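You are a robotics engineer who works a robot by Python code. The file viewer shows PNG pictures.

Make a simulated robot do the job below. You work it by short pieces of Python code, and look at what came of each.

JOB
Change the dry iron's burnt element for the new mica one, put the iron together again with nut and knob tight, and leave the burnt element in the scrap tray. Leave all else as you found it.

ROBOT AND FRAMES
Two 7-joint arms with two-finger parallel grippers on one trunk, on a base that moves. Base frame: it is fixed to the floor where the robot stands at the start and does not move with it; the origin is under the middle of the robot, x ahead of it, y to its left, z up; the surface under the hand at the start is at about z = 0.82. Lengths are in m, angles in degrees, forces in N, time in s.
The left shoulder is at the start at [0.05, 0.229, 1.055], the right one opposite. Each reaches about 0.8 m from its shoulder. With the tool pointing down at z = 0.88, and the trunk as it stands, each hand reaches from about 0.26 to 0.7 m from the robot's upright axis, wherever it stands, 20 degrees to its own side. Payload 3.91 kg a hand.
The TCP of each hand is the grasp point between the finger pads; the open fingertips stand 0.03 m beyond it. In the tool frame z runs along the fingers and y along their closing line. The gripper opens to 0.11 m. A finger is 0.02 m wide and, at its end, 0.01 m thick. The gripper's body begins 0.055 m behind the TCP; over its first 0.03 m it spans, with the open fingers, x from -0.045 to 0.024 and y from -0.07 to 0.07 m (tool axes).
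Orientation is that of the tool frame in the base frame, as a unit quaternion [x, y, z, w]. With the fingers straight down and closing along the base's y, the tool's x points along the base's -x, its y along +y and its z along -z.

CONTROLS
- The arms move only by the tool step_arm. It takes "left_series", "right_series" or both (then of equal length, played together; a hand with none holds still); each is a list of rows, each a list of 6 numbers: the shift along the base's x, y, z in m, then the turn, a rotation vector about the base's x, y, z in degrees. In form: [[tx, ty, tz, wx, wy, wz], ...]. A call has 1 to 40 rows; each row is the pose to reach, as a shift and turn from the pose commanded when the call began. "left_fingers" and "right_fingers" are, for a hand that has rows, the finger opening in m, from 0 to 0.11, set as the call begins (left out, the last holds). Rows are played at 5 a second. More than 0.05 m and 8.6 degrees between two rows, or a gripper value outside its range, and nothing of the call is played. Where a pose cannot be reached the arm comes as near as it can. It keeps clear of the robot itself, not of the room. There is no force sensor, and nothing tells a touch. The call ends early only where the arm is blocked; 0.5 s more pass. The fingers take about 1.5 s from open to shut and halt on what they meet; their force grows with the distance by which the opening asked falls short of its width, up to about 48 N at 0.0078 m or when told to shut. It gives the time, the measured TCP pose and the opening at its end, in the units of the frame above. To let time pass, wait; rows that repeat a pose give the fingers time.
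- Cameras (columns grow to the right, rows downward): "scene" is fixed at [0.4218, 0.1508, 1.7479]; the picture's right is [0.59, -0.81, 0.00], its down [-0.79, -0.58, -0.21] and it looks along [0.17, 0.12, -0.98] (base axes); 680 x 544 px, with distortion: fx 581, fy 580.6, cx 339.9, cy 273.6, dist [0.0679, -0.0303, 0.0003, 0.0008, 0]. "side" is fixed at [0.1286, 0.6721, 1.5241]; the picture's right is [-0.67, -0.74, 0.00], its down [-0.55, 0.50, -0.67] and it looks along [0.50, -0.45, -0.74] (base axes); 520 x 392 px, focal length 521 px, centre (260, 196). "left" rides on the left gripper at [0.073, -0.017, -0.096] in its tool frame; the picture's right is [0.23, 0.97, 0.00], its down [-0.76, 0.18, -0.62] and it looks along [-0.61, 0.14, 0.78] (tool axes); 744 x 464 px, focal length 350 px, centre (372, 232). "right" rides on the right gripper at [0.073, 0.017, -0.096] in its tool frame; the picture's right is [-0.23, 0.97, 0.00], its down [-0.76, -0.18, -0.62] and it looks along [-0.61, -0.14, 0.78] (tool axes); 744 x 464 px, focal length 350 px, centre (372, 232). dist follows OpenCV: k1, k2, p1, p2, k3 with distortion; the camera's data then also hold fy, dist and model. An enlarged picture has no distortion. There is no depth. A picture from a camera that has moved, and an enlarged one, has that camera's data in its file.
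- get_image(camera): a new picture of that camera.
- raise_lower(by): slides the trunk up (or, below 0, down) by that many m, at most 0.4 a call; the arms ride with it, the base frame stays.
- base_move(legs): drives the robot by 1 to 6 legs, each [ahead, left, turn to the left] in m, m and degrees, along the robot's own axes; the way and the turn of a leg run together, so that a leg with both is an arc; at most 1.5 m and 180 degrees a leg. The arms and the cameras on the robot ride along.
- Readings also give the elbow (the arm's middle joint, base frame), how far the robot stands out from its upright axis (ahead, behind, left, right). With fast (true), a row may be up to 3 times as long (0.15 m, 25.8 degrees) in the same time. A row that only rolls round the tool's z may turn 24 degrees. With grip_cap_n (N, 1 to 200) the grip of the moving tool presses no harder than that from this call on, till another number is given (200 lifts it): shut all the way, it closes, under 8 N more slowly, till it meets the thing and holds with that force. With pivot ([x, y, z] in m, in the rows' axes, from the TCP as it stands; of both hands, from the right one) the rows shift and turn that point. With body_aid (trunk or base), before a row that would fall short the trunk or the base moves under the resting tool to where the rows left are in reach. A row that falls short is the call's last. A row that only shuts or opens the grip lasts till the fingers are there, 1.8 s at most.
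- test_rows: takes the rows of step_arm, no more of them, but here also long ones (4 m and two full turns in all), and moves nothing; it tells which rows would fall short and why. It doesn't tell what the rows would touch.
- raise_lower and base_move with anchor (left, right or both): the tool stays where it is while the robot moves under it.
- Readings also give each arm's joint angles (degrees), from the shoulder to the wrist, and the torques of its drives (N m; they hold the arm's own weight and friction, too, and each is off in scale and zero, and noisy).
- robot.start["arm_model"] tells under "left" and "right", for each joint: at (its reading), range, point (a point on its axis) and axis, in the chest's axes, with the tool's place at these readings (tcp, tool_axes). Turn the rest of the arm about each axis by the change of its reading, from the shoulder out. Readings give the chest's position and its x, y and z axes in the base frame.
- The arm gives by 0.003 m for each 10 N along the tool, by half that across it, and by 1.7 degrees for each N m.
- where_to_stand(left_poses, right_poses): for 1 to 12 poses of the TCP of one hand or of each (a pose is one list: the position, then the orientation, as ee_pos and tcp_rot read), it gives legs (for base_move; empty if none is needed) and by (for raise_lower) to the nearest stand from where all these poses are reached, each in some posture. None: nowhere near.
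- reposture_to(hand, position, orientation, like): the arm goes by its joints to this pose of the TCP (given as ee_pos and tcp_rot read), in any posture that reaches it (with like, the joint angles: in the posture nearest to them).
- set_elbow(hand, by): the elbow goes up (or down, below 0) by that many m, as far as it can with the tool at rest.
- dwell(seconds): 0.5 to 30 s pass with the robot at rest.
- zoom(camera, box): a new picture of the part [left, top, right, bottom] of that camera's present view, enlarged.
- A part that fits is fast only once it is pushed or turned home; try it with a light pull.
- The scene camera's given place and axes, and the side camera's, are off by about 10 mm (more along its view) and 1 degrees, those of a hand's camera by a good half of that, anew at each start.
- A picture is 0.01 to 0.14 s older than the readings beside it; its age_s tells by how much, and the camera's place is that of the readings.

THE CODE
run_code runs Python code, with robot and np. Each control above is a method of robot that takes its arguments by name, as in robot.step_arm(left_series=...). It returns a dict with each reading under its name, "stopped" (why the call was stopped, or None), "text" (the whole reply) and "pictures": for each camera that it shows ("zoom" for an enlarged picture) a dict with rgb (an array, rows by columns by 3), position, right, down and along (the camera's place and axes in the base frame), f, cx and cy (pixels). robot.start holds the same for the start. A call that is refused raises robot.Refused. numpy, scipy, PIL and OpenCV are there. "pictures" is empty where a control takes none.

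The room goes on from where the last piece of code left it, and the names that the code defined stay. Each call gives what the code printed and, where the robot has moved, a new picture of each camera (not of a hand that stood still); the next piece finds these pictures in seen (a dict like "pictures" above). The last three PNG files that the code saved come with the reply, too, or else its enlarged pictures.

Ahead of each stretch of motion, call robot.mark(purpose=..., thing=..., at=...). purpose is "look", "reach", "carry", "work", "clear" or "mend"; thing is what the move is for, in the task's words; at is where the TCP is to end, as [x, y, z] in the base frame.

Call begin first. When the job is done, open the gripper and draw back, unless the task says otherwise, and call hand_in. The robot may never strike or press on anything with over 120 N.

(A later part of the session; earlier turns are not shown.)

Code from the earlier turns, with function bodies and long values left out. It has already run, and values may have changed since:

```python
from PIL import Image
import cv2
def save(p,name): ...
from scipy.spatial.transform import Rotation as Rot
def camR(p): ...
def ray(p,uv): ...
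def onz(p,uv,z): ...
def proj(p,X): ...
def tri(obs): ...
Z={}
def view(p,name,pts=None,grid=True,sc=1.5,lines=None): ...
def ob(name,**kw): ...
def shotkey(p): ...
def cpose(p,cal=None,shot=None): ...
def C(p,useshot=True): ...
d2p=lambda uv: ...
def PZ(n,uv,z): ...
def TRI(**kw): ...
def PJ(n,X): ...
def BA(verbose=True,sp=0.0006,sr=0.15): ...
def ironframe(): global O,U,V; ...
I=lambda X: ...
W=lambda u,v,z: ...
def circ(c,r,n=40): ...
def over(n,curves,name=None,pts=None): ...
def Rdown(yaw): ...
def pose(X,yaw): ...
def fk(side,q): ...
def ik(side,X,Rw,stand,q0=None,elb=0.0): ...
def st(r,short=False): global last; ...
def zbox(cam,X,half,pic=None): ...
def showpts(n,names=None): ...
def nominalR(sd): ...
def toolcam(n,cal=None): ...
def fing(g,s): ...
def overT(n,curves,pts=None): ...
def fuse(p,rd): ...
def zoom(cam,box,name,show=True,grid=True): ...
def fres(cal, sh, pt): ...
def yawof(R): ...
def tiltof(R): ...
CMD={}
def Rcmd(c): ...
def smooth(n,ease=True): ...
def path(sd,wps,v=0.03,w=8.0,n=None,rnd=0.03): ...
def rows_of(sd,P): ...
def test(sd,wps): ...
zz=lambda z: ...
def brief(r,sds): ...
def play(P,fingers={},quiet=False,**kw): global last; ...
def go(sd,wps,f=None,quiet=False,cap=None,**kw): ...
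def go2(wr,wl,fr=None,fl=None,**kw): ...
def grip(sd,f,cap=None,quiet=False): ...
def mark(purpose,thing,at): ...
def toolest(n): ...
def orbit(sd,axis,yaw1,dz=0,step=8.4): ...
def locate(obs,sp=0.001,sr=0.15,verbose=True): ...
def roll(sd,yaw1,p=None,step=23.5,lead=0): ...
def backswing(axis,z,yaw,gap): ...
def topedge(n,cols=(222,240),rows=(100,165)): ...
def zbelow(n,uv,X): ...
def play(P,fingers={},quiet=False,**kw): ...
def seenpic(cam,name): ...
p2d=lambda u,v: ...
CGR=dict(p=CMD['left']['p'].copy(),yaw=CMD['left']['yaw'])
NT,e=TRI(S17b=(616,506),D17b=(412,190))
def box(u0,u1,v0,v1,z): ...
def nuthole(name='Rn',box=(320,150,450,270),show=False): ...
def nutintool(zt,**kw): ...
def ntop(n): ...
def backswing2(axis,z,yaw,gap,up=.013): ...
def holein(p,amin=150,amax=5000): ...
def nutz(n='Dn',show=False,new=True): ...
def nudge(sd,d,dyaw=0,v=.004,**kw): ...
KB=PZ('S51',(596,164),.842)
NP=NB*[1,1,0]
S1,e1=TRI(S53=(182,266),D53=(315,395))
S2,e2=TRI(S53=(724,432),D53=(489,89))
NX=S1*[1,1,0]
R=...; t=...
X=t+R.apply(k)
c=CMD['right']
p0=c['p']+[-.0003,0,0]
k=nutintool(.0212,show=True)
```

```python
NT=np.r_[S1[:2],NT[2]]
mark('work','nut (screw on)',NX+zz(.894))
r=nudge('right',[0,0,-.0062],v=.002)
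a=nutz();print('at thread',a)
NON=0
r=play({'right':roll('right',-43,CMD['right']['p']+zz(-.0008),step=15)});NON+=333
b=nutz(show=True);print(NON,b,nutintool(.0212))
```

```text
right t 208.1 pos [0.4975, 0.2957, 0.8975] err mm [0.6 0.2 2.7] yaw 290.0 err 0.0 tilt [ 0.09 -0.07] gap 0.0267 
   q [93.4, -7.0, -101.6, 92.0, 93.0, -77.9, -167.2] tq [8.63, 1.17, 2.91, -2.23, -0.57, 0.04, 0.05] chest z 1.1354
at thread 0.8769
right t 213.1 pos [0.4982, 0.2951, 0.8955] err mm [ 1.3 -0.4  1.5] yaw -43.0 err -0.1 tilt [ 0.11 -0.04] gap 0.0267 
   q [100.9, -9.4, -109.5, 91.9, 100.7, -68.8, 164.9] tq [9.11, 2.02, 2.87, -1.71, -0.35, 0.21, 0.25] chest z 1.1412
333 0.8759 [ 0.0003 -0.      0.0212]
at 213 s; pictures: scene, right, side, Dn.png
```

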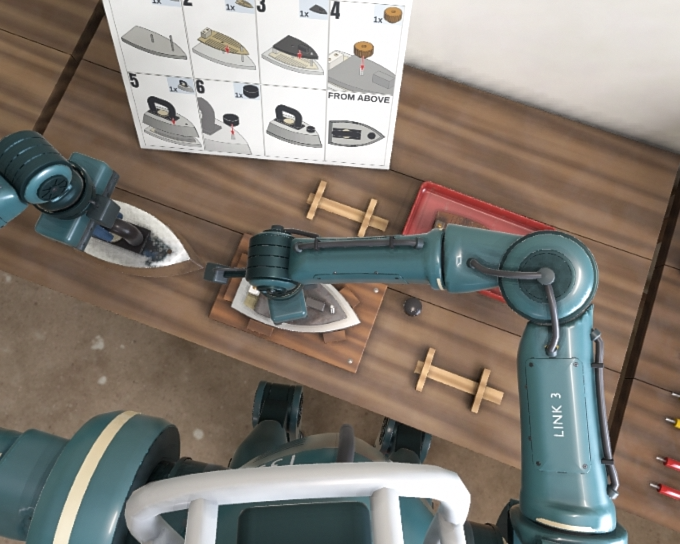

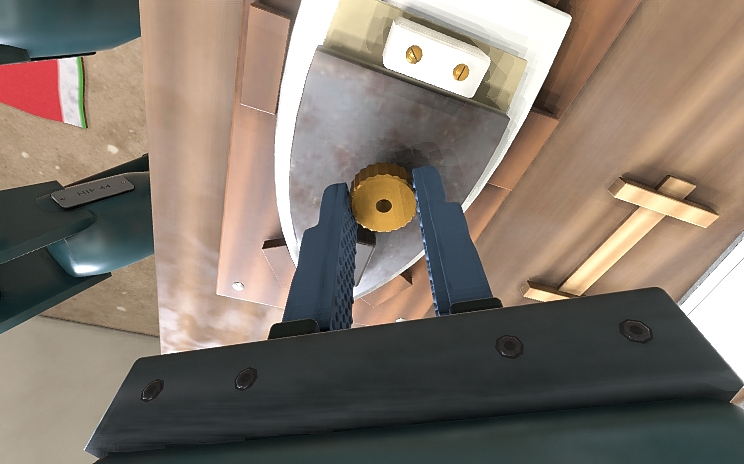

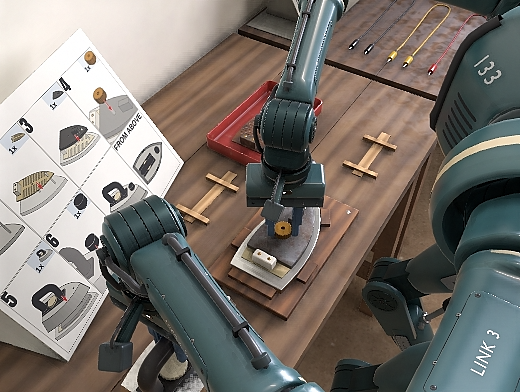

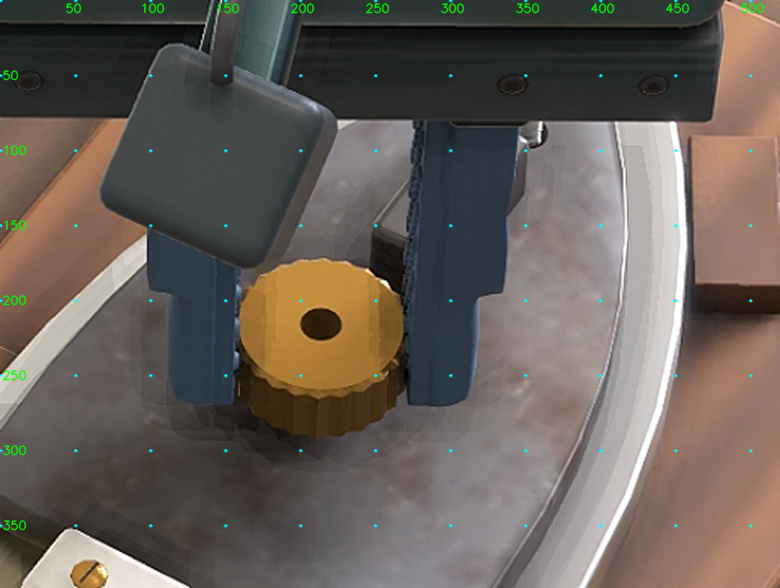

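```python
b=0.8759
for i in range(3):
    zn=b+.0203-.0008
    r=backswing2(NX,zn,290,.038,up=.0095+.001*i)
    k=nutintool(r['right_ee_pos'][2]-b);print('nut in tool',k)
    if k is None or abs(k[0])>.0013: break
    r=grip('right',0,quiet=True)
    r=play({'right':roll('right',-43,NX+zz(zn-.0012),step=18)});NON+=333
    b=nutz(show=True);print(NON,b)
    if b is None or r['right_joint torques'][6]>.4: break
```

```text
right t 217.7 pos [0.4991, 0.295, 0.8944] err mm [ 1.9 -0.5 -1. ] yaw 290.0 err 0.0 tilt [ 0.19 -0.13] gap 0.0376 
   q [90.9, -6.8, -100.4, 91.7, 90.4, -79.7, -167.3] tq [9.69, -0.38, 4.41, -0.62, -0.26, 0.16, 0.13] chest z 1.1397
nut in tool [ 0.0015 -0.0013  0.0185]
at 218 s; pictures: scene, right, side, 347_zoom.png
```

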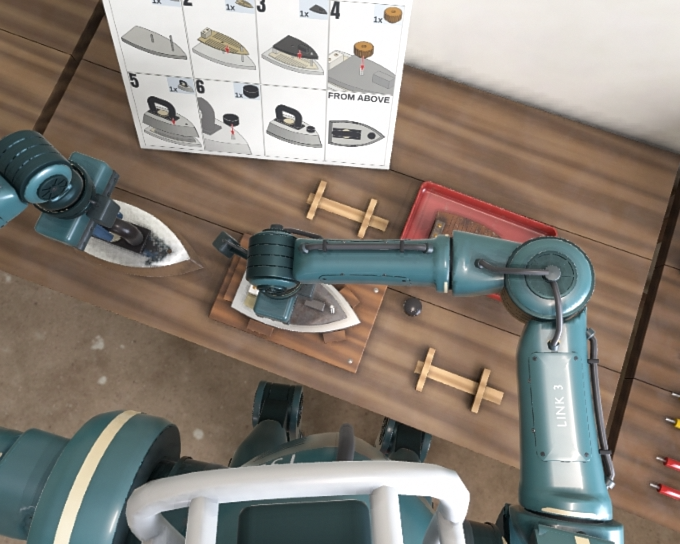

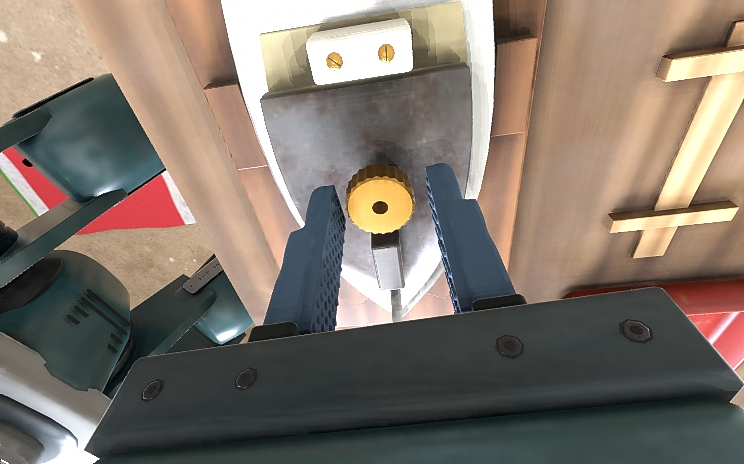

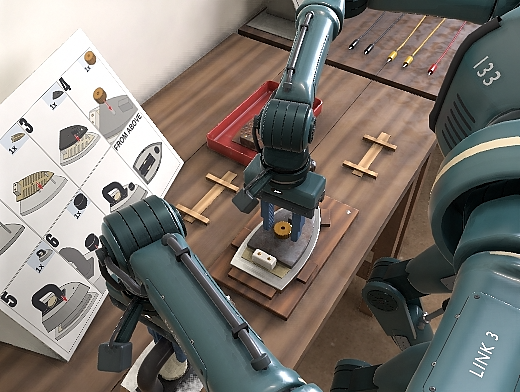

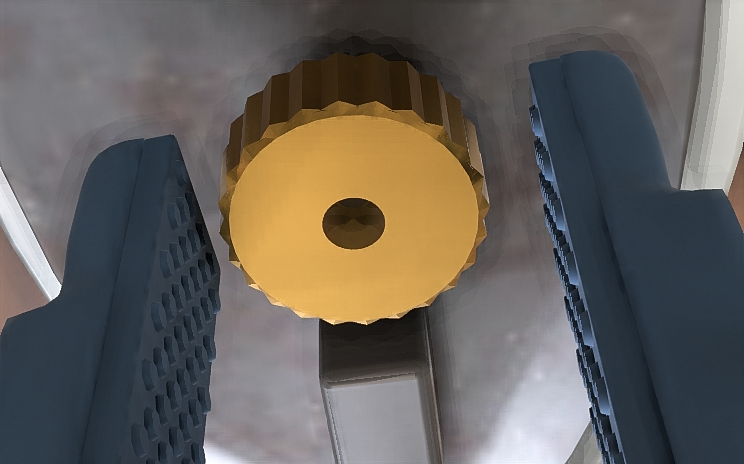

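```python
BI=np.zeros(3)
def centre_grip(k):
    c=CMD['right'];d=Rdown(c['yaw']).apply([k[0],k[1],0])*.6
    return play({'right':[np.r_[c['p']+d,c['yaw']]]*3},{'right':0},quiet=True)
def nutgrip(b):
    zt=.5*(last['right_ee_pos'][2]-b)+.5*(CMD['right']['p'][2]-b)
    k=nutintool(zt);print('nut in tool',k)
    if max(abs(k[:2]))>.0025: raise RuntimeError('off centre')
    return centre_grip(k) if np.hypot(*k[:2])>.0009 else grip('right',0,quiet=True)
for i in range(3):
    if i>0:
        zn=b+.0203-.0005
        r=backswing2(NX+BI,zn,290,.038,up=.0095+.001*i)
    r=nutgrip(b);print('  gripped',r['right_finger_gap'],nutintool(.0198))
    r=play({'right':roll('right',-43,NX+zz(zn-.0012),step=18)});NON+=333
    b=nutz(show=True);print(NON,b)
    BI=np.array([-.0007,.0004,0])
    if b is None or r['right_joint torques'][6]>.4: break
```

```text
nut in tool [ 0.0012 -0.0014  0.019 ]
  gripped 0.0269 [0.0002 0.     0.0198]
right t 222.8 pos [0.4972, 0.2948, 0.8942] err mm [ 0.  -0.7  0. ] yaw -43.0 err -0.2 tilt [ 0.36 -0.02] gap 0.0268 
   q [76.3, -5.8, -87.6, 91.9, 76.2, -94.3, 164.4] tq [8.99, -1.14, 3.65, 0.36, -0.3, -0.46, 0.18] chest z 1.1397
666 0.875
right t 227.7 pos [0.4977, 0.2953, 0.8944] err mm [ 1.2 -0.6 -0.4] yaw 290.0 err -0.0 tilt [ 0.35 -0.1 ] gap 0.0375 
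   q [86.2, -6.5, -96.8, 91.6, 85.7, -84.0, -166.9] tq [9.58, -0.16, 4.37, 0.36, -0.26, 0.09, 0.16] chest z 1.1415
nut in tool [-0.0007  0.0003  0.0196]
  gripped 0.0266 [-0.0009  0.0001  0.0198]
right t 232.8 pos [0.4973, 0.2957, 0.8934] err mm [ 0.1  0.2 -0.2] yaw -43.0 err -0.2 tilt [-0.13  0.3 ] gap 0.0266 
   q [72.4, -5.9, -84.4, 92.0, 72.6, -97.4, 163.5] tq [9.99, 0.38, 4.1, 0.23, -0.64, -0.68, 0.24] chest z 1.1409
999 0.874
right t 237.3 pos [0.497, 0.2939, 0.8933] err mm [ 0.5 -2.  -0.5] yaw 290.0 err -0.0 tilt [ 0.25 -0.04] gap 0.0384 
   q [84.5, -5.8, -95.7, 92.0, 84.2, -85.2, -167.2] tq [9.36, -0.55, 4.6, 0.86, -0.2, 0.14, 0.13] chest z 1.1435
nut in tool [ 0.0015 -0.0001  0.0196]
  gripped 0.0264 [ 0.0008 -0.      0.0198]
right t 242.6 pos [0.4979, 0.2949, 0.8919] err mm [ 0.7 -0.6 -0.7] yaw -43.0 err -0.3 tilt [ 0.32 -0.13] gap 0.0264 
   q [68.5, -6.5, -81.1, 91.7, 68.4, -101.6, 162.0] tq [10.41, -4.68, 5.69, 2.42, -0.52, 0.63, 0.2] chest z 1.1402
1332 0.8731
at 243 s; pictures: scene, right, side, Dn.png
```

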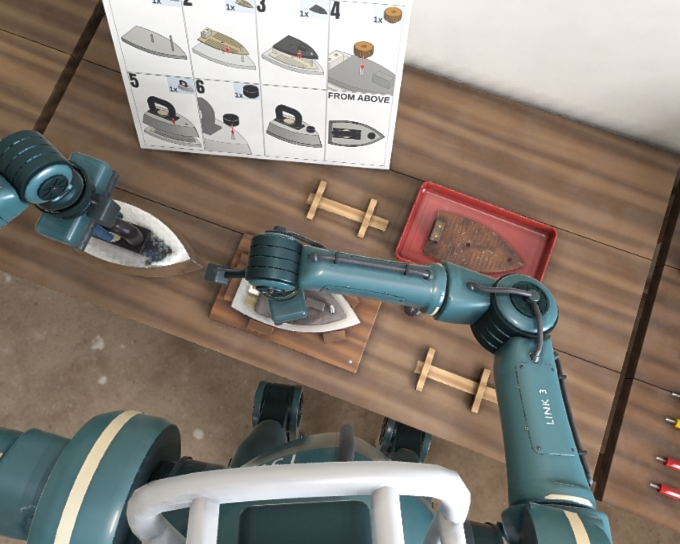

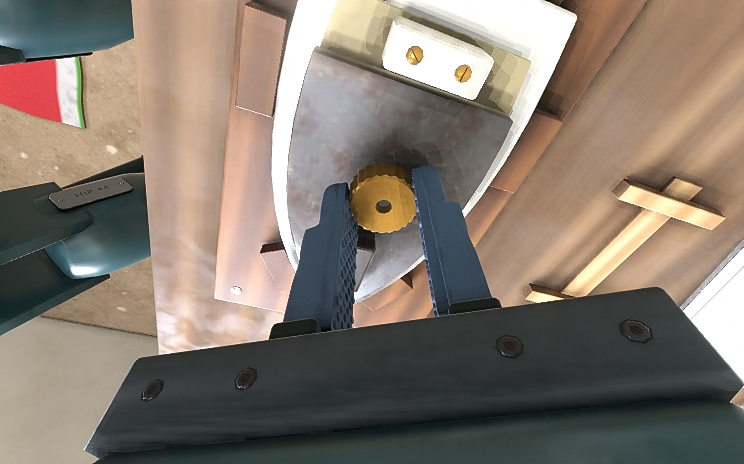

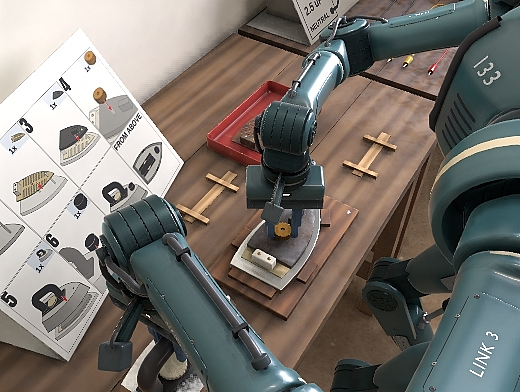

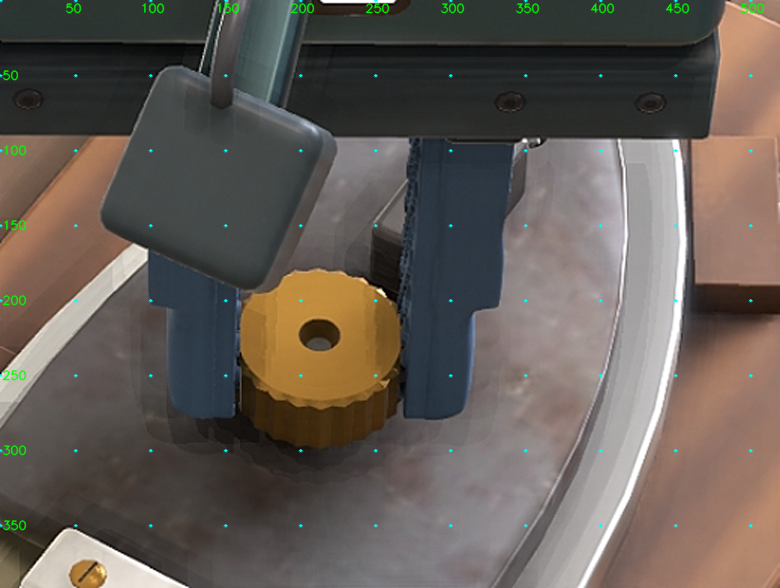

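```python
zn=.8729+.0200
r=backswing2(NX+BI,zn,285,.038,up=.0125)
r=nutgrip(.8729);print('  gripped',r['right_finger_gap'],nutintool(.0198))
zoom('right',[320,150,450,270],'Rt0',False)
def creep(axis,z,dy,nmax,lim,first=0):
    tot=0
    for i in range(nmax):
        y=CMD['right']['yaw'];d=first if(i==0 and first) else dy;n=int(np.ceil(d/8.4))
        r=play({'right':[np.r_[axis[:2],z,y-d*(j+1)/n] for j in range(n)]},quiet=True);tot+=d
        tq=r['right_joint torques'][6];ye=(yawof(Rot.from_quat(r['right_tcp_rot']))-CMD['right']['yaw']+180)%360-180
        print(tot,'yaw',CMD['right']['yaw'],'err %.1f'%ye,'tq7',tq,'gap',r['right_finger_gap'])
        if tq>lim: break
    return tot
NON+=creep(NX,zn-.0003,25,9,.42,first=75)
print(NON,nutz(show=True));zoom('right',[320,150,450,270],'Rt1');view(Z['Rt0'],'Rt0')
```

```text
right t 247.2 pos [0.4994, 0.2953, 0.8928] err mm [ 2.9 -0.6 -0.1] yaw 285.0 err -0.2 tilt [ 0.29 -0.37] gap 0.0385 
   q [85.0, -6.1, -95.5, 91.6, 84.8, -85.6, -162.3] tq [9.36, -1.63, 4.6, 0.16, -0.21, 0.14, 0.19] chest z 1.1391
nut in tool [ 0.0007 -0.0007  0.02  ]
  gripped 0.0262 [0.0009 0.0001 0.0198]
75 yaw 210.0 err 0.0 tq7 0.21 gap 0.0262
100 yaw 185.0 err -0.1 tq7 0.31 gap 0.0262
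125 yaw 160.0 err -0.0 tq7 0.32 gap 0.0262
150 yaw 135.0 err 0.3 tq7 0.42 gap 0.0262
175 yaw 110.0 err 0.2 tq7 0.49 gap 0.0262
1507 0.8728
at 254 s; pictures: scene, right, side, Dn.png, Rt1.png, Rt0.png
```

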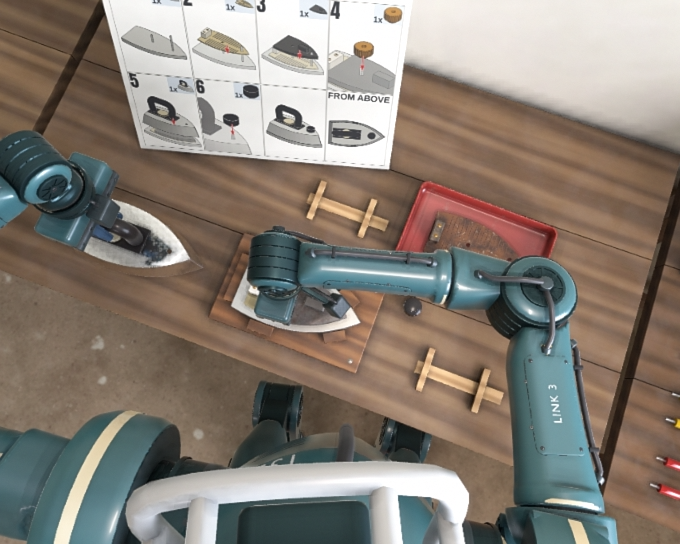

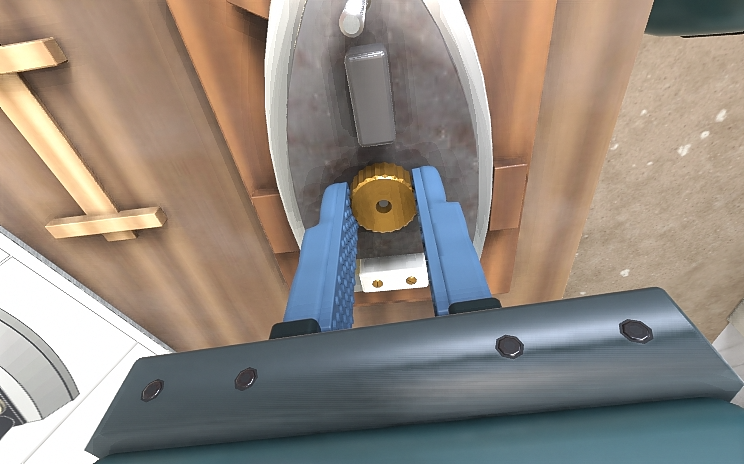

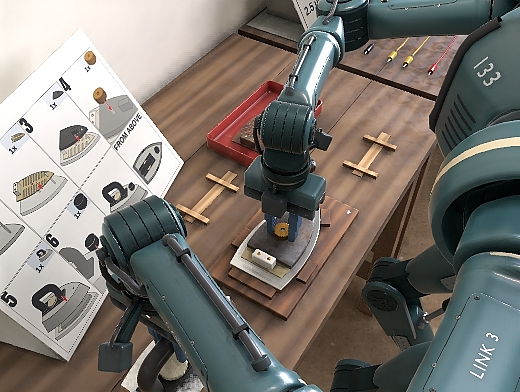

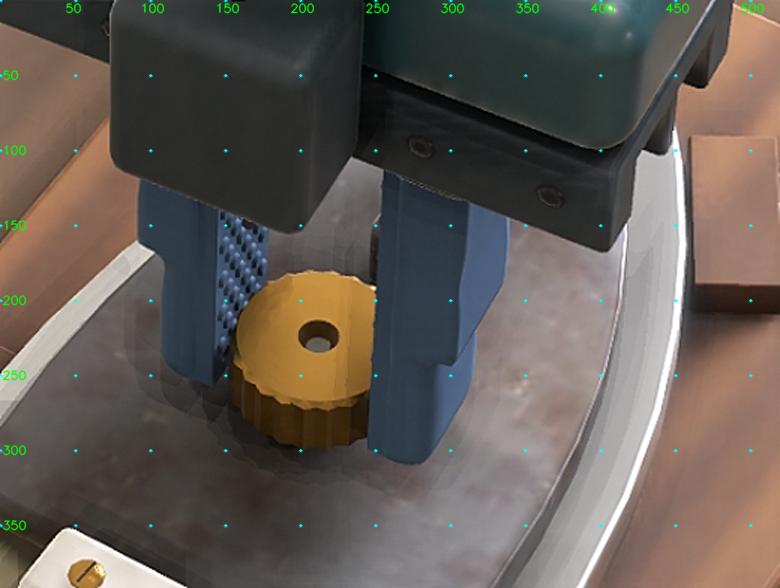

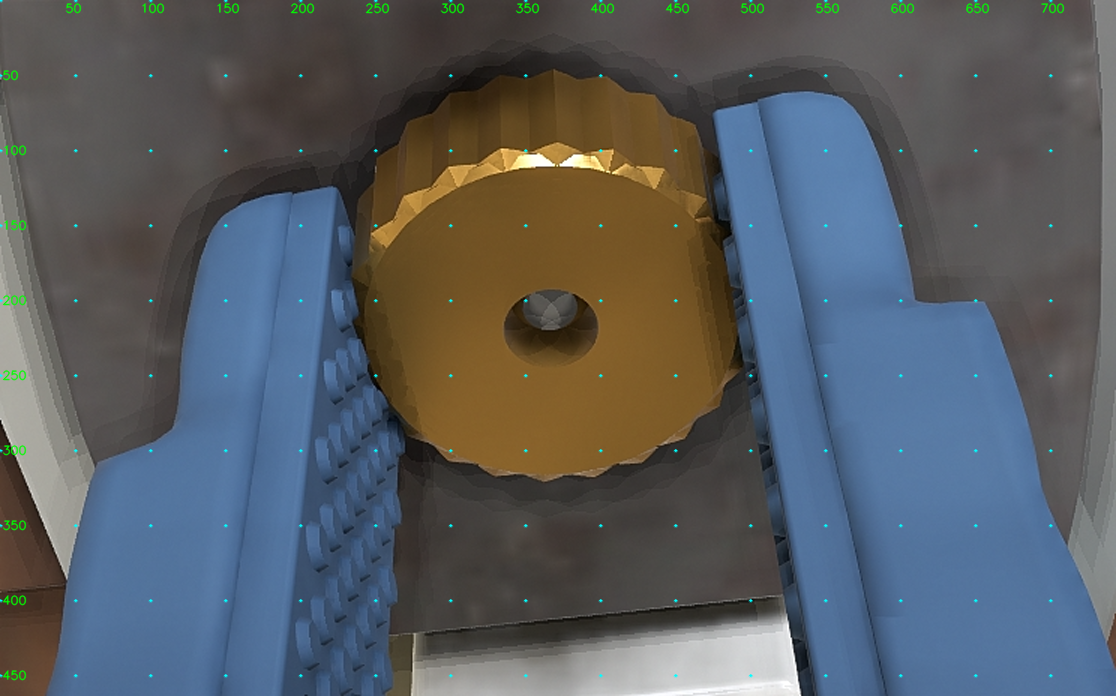

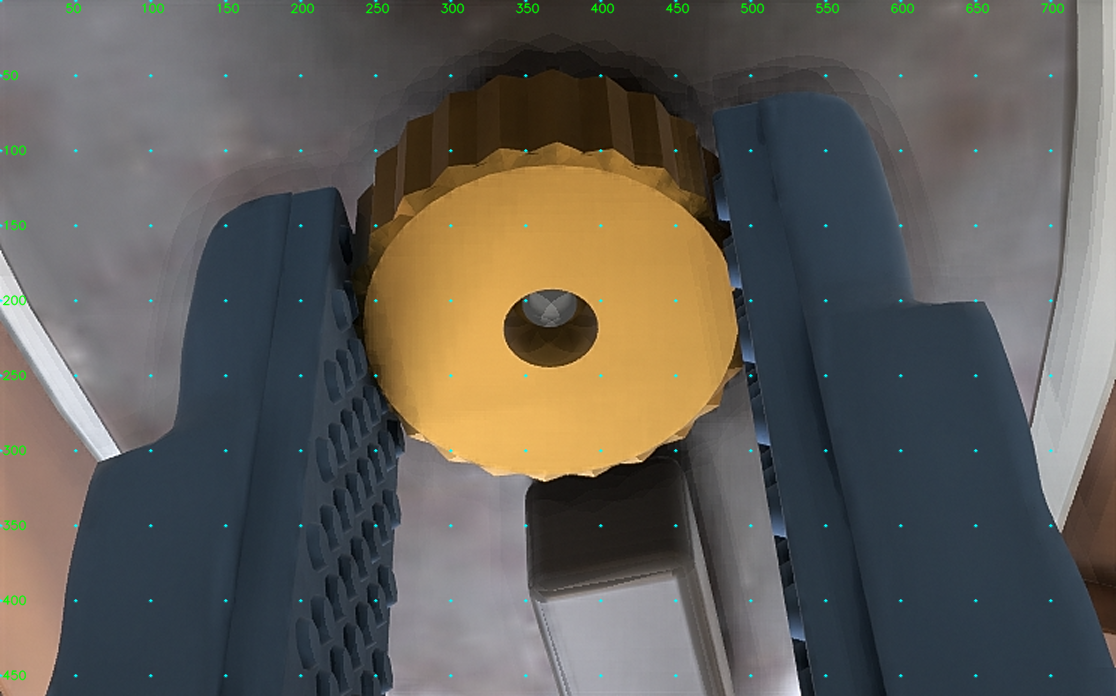

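```python
from scipy.ndimage import map_coordinates
def prof(n,c,half,zt):
    p=Z[n];tc=toolcam(n);o,d=ray(tc,d2p(c));X=o+d*(zt-o[2])/d[2]
    dirv=np.r_[(X-o)[:2],0];dirv/=np.linalg.norm(dirv);side=np.cross([0,0,1],dirv)
    s=np.linspace(-.005,.005,401);out=0
    for w in(-.0003,0,.0003):
        q=proj(tc,X+np.outer(s,dirv)+w*side)-.5
        out=out+np.stack([map_coordinates(p['rgb'][...,k].astype(float),[q[:,1],q[:,0]],order=1) for k in range(3)],1)/3
    tanv=np.linalg.norm((X-o)[:2])/(X-o)[2]
    def edge(sig,lo,hi,sg):
        g=sg*np.gradient(sig);m=(s>lo)&(s<hi);i=np.where(m)[0][np.argmax(g[m])];w=np.clip(g[i-14:i+15],0,None)**2;return (s[i-14:i+15]*w).sum()/w.sum()
    a=edge(out[:,0]-out[:,2],-.0045,-.002,-1);b=edge(out[:,0],.002,.0045,1);e=edge(out[:,2],-.0015,.0015,-1)
    return dict(dia=round((b-a)*1000,2),depth=round((.002-(e-(a+b)/2))/tanv*1000,2))
print('initial',prof('R18',(560,423),0,.0213))
print('38 loose',prof('R19',(656,275),0,.0206))
print('1332 on',prof('Rt0',(551,328),0,.0200))
print('1507 on',prof('Rt1',(551,328),0,.0200))
```

```text
initial {'dia': np.float64(6.73), 'depth': np.float64(2.89)}
38 loose {'dia': np.float64(6.8), 'depth': np.float64(2.87)}
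1332 on {'dia': np.float64(6.7), 'depth': np.float64(3.17)}
1507 on {'dia': np.float64(6.5), 'depth': np.float64(2.65)}
at 254 s; pictures: none, as the robot has not moved
```

```python
mark('clear','nut',NX+zz(.95))
r=grip('right',.042,quiet=True)
KP=KB*[1,1,0];ZKP=.842+.0135
mark('reach','knob',KP+zz(ZKP))
p0=CMD['right']['p']*[1,1,0]
P=path('right',[(p0+zz(.912),112),(p0+zz(.947),130),(KP+zz(.94),245),(KP+zz(.89),266),(KP+zz(ZKP+.004),268)],v=.022,w=8.3,rnd=.015);print(len(P),np.abs(np.diff(P[:,3])).max())
r=play({'right':P})
zoom('right',[30,0,530,280],'R55');showpts('R55');zoom('scene',[222,235,372,345],'S55');zoom('side',[225,175,345,295],'D55')
```

```text
26 8.218924046447256
right t 260.4 pos [0.6007, 0.1296, 0.8609] err mm [ 1.5 -0.5  1.4] yaw 268.0 err -0.1 tilt [0. 0.] gap 0.042 
   q [77.5, 30.4, -94.0, 116.1, 75.8, -85.6, -156.9] tq [9.58, 0.77, 3.95, 1.57, -0.24, 0.14, 0.16] chest z 1.1399
R55 {'bFR': (737, 147), 'bNR': (144, 522), 'sN': (117, 449), 'sF': (603, 111), 'B1fl': (698, 647), 'B1fr': (719, 669), 'tN2': (91, 328), 'tN3': (90, 247), 'tF2': (360, 116)}
at 260 s; pictures: scene, right, side, R55.png, S55.png, D55.png
```

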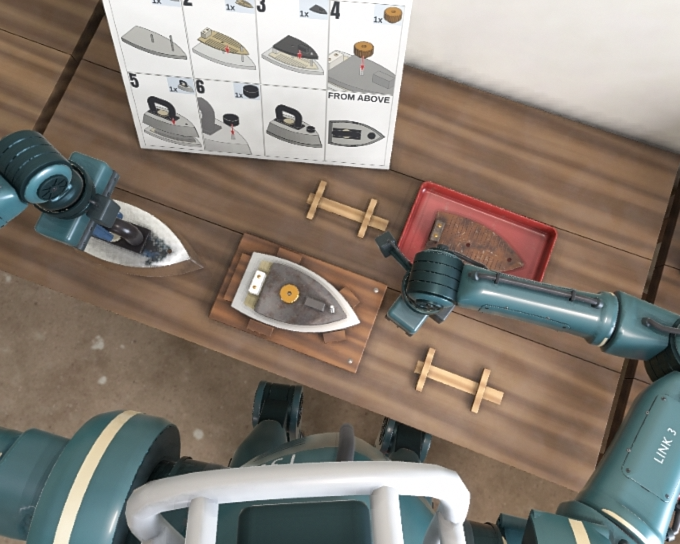

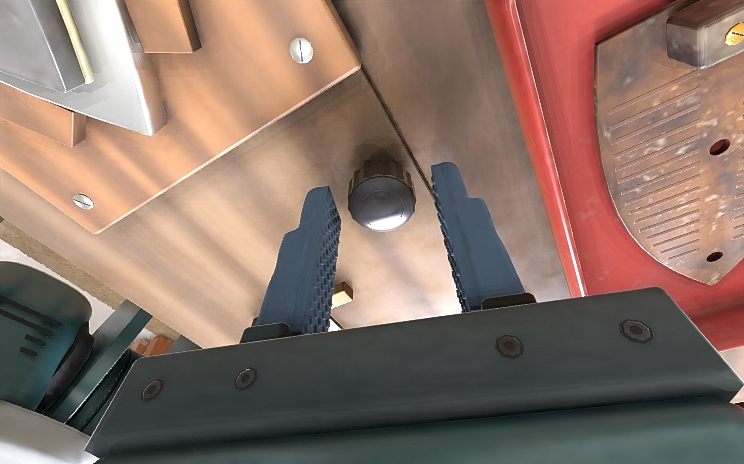

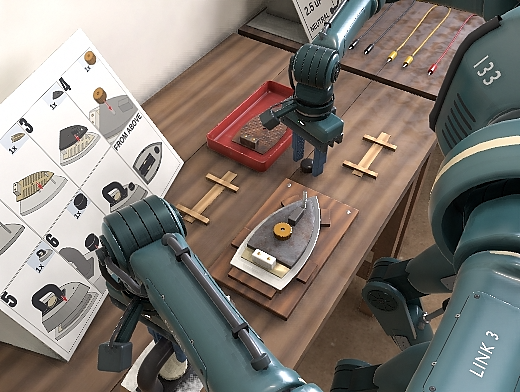

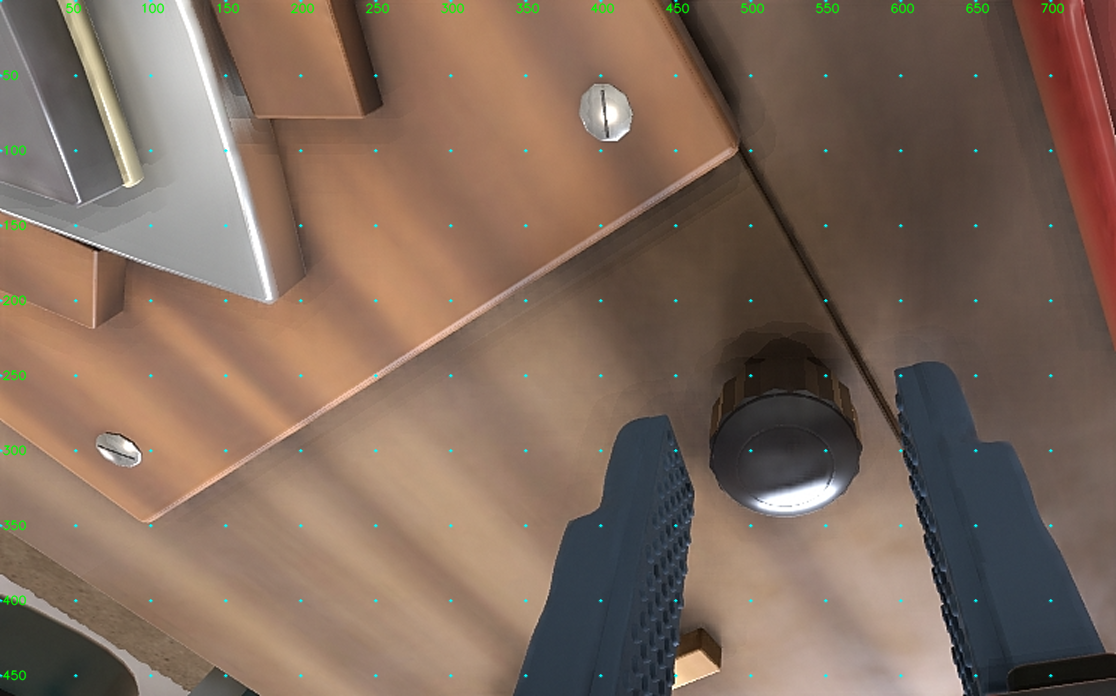

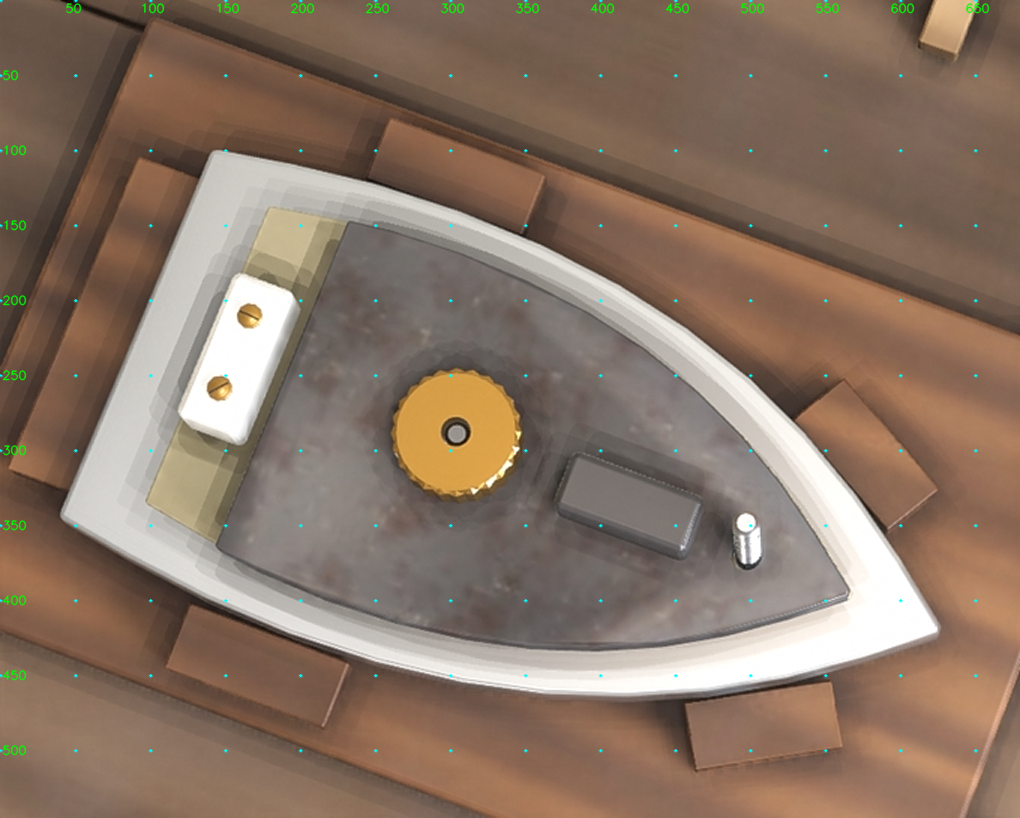

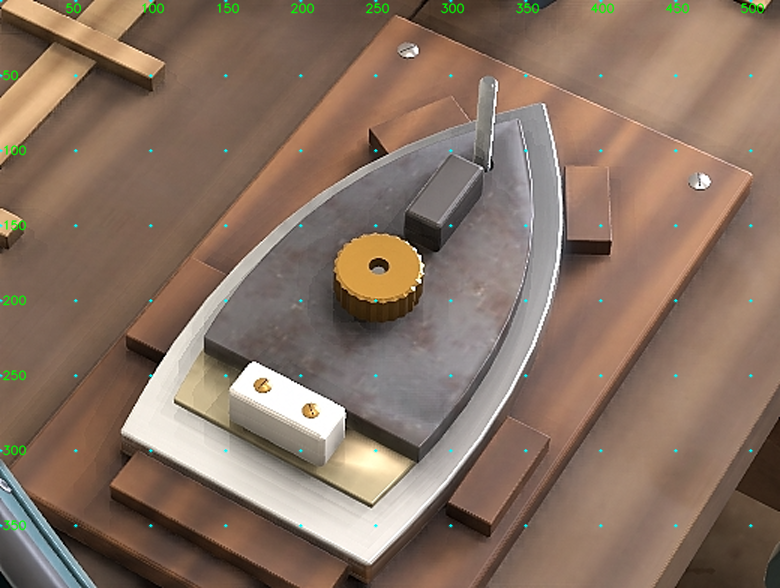

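```python
zoom('left',[230,10,530,300],'L56',False)
a=cv2.cvtColor(Z['L16']['rgb'],cv2.COLOR_RGB2GRAY);b=cv2.cvtColor(Z['L56']['rgb'],cv2.COLOR_RGB2GRAY)
Image.fromarray(np.dstack([a,b,b])).save('cmp.png')
S2=PZ('S55',(746,523),S2[2]);sole={k:PZ('S55',uv,.8422) for k,uv in dict(HF=(212,150),HN=(61,514),T=(940,631)).items()}
sole0={k:PZ('S17',uv,.8422) for k,uv in dict(HF=(212,152),HN=(61,516),T=(940,630)).items()}
print(S2,{k:np.round((sole[k]-sole0[k])*1000,2) for k in sole})
print(CMD['left'],last['left_ee_pos'])
CG=CGR['p']+U*.0006
test('left',[(W(-.17,-.005,1.035),CGR['yaw']),(CG+zz(.085),CGR['yaw']),(CG+zz(.028),CGR['yaw']),(CG+zz(-.002),CGR['yaw'])])
```

```text
[0.5161 0.228  0.8975] {'HF': array([0.38, 0.3 , 0.  ]), 'HN': array([0.37, 0.29, 0.  ]), 'T': array([-0.19, -0.13,  0.  ])}
{'p': array([0.4205, 0.5553, 0.96  ]), 'yaw': -74.10247089025499, 'tilt': array([0., 0., 0.])} [0.4201, 0.5533, 0.9602]
every row is in reach
at 260 s; pictures: scene, side, cmp.png
```

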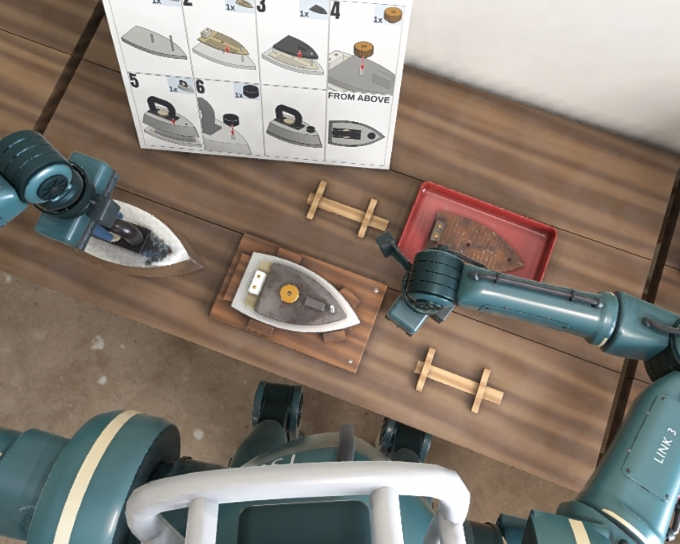

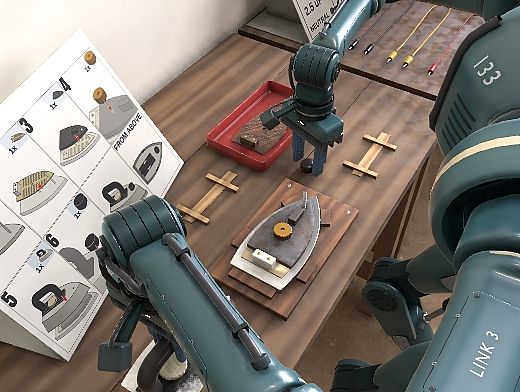

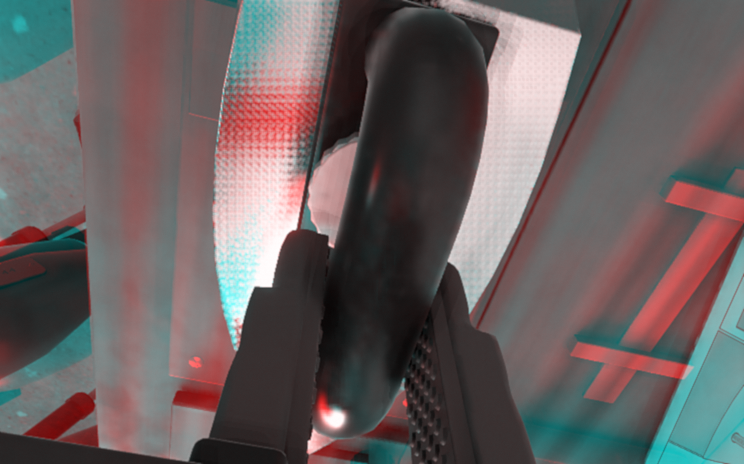

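```python
mark('carry','cover',CG)
YC=CGR['yaw']-.1
r=go('left',[(W(-.17,-.005,1.035),YC),(CG+zz(.085),YC),(CG+zz(.03),YC)],v=.025,rnd=.02)
r=go('left',[(CG+zz(.021),YC)],v=.003)
zoom('scene',[285,275,375,345],'S57');zoom('side',[215,215,325,305],'D57');zoom('left',[230,10,530,300],'L57');showpts('L57')
```

```text
left t 264.4 pos [0.4946, 0.3039, 0.9793] err mm [ 0.1 -1.5 -0.7] yaw -74.2 err -0.2 tilt [0. 0.] gap 0.0216 
   q [-51.0, 144.8, 54.7, 128.7, 109.9, -63.9, -19.9] tq [10.71, 1.38, 5.5, -2.83, 0.06, 0.06, 0.03] chest z 1.1394
left t 265.6 pos [0.4936, 0.3045, 0.9715] err mm [-0.9 -0.9  0.5] yaw -74.2 err -0.2 tilt [0. 0.] gap 0.0216 
   q [-51.8, 145.0, 53.8, 129.0, 108.4, -62.8, -19.3] tq [10.25, 1.14, 5.1, -2.27, -0.09, 0.14, 0.02] chest z 1.1394
L57 {'bFR': (639, 631), 'bNR': (253, 560), 'sN': (294, 540), 'sF': (615, 600), 'nb2': (284, 164), 'nb3': (344, 180), 'nb4': (362, 7), 'cTF': (842, 37), 'hp2': (435, 436), 'hp3': (584, 468), 'A1nl': (1017, 267), 'A1nr': (999, 297), 'A2fl': (1042, 547), 'A2fr': (1028, 566), 'A2nl': (869, 508), 'A2nr': (857, 530), 'cTT': (457, 637), 'tN1': (335, 450), 'tN2': (375, 531), 'tN3': (416, 520), 'tN4': (379, 439), 'tF1': (626, 509), 'tF2': (555, 565), 'knobtop': (473, 611), 'fb1': (855, 146), 'fb2': (788, 292), 'st1': (539, 303), 'st2': (476, 587), 'sb1': (539, 264), 'sb2': (486, 475)}
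at 266 s; pictures: scene, left, side, S57.png, D57.png, L57.png
```

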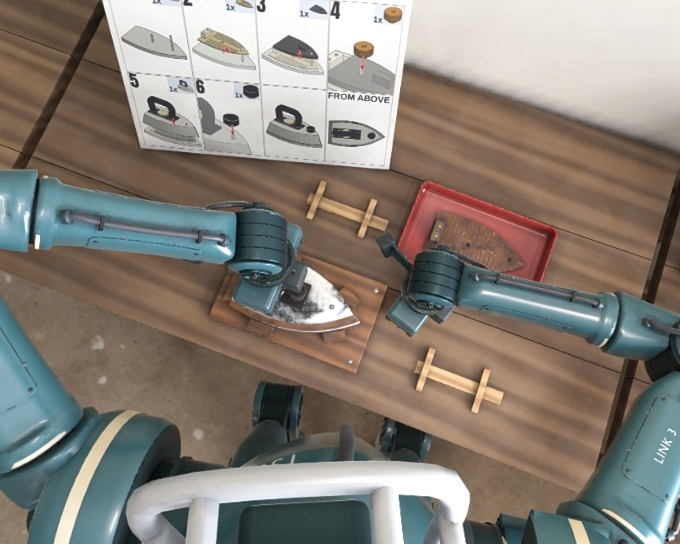

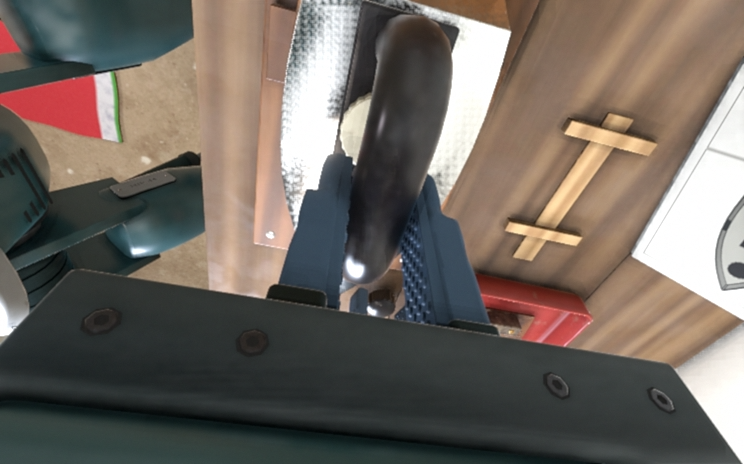

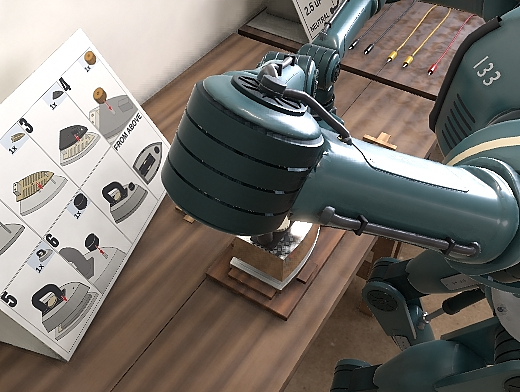

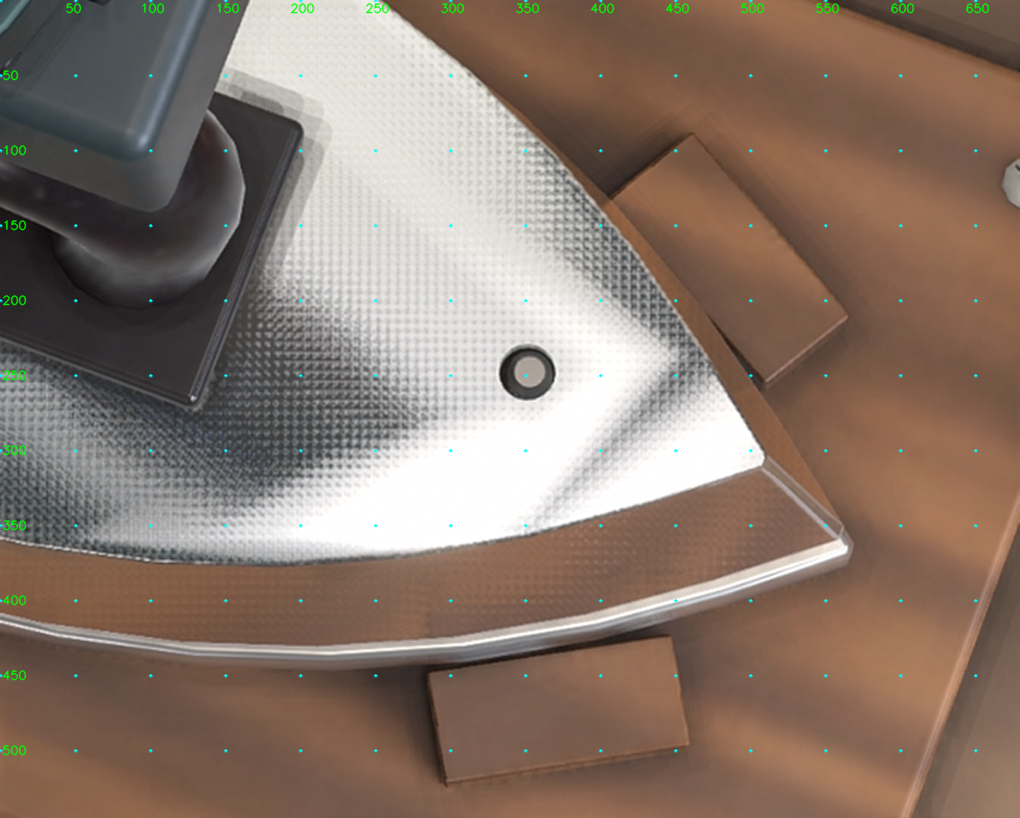

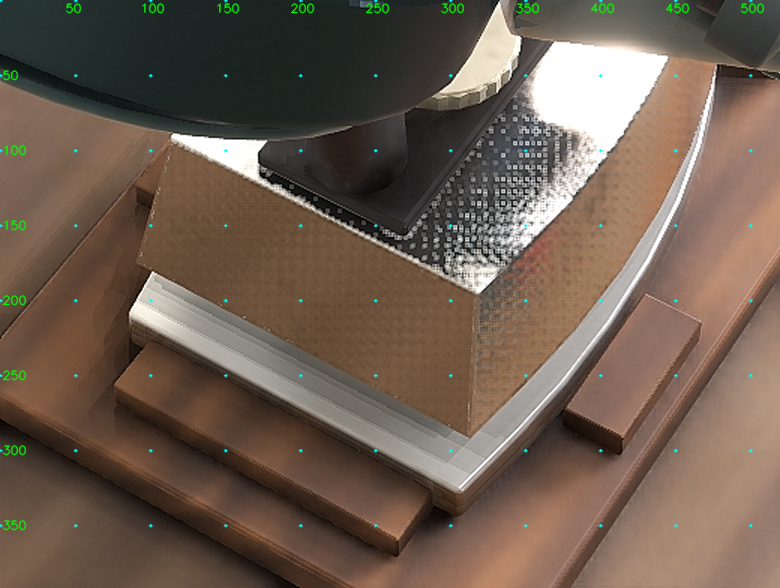

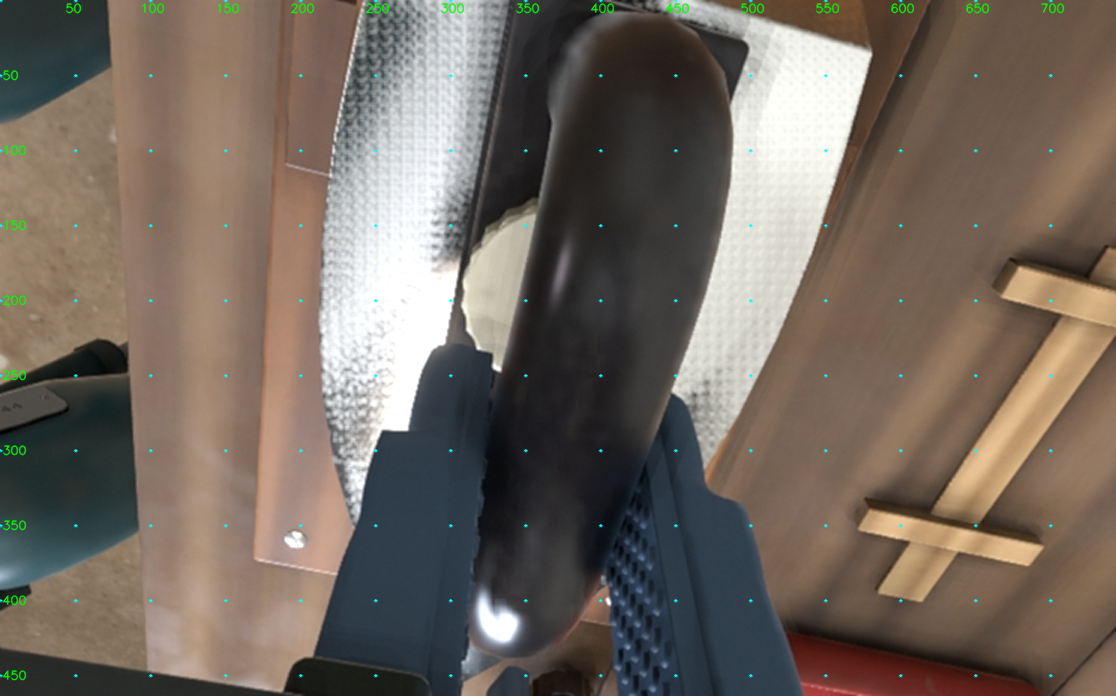

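```python
lift=last['left_ee_pos'][2]-.9510
zc=.8842+lift
hole=PZ('S57',(527,372),zc);print('hole',(hole-S2)*1000,'lift',lift)
cn=PZ('D57',(479,292),zc);cf=PZ('D57',(172,137),zc);sn=PZ('D57',(459,491),.8435);sf=PZ('D57',(130,314),.8435)
print('cover heel',I(cn),I(cf),'sole heel',I(sn),I(sf),'hole',I(hole),'stud',I(S2))
print('cover v centre at heel',(I(cn)[1]+I(cf)[1])/2,'sole',(I(sn)[1]+I(sf)[1])/2)
t,R=locate({'L57':{'bNR':(255,560),'sN':(295,539),'nb2':(285,164),'A1nl':(1013,266),'A1nr':(995,296),'A2fl':(1042,546),'A2fr':(1028,565),'A2nl':(868,506),'A2nr':(858,528)}})
```

```text
hole [-1.0256 -0.353   7.1845] lift 0.020500000000000074
cover heel [ 0.0006 -0.042   0.9047] [0.0002 0.0397 0.9047] sole heel [-0.0118 -0.0461  0.8435] [-0.0117  0.0466  0.8435] hole [ 0.141  -0.0008  0.9047] stud [0.1409 0.0003 0.8975]
cover v centre at heel -0.0011923280807984264 sole 0.0002586320478506071
tool [0.4937 0.3049 0.9721] yaw -74.45 [-0.0241  0.1176] res [-0.5 -0.4  0.1  0.3 -0.2  0.5  1.4 -0.1  1.4  0.1 -0.3 -0.6 -0.8 -0.3 -0.   0.6 -1.4  0.2] vs cmd [-0.8 -0.5  1.1]
at 266 s; pictures: none, as the robot has not moved
```

```python
r=nudge('left',V*.0011+zz(-.004),dyaw=-.1,v=.002)
zoom('scene',[305,285,355,325],'S58')
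```

```text
left t 266.4 pos [0.495, 0.3046, 0.9668] err mm [-0.6 -1.  -0.2] yaw -74.3 err -0.1 tilt [0. 0.] gap 0.0216 
   q [-52.2, 145.2, 53.4, 128.6, 108.0, -62.5, -19.4] tq [10.68, 1.36, 5.16, -2.28, -0.05, 0.08, -0.05] chest z 1.1394
at 266 s; pictures: scene, left, side, S58.png
```

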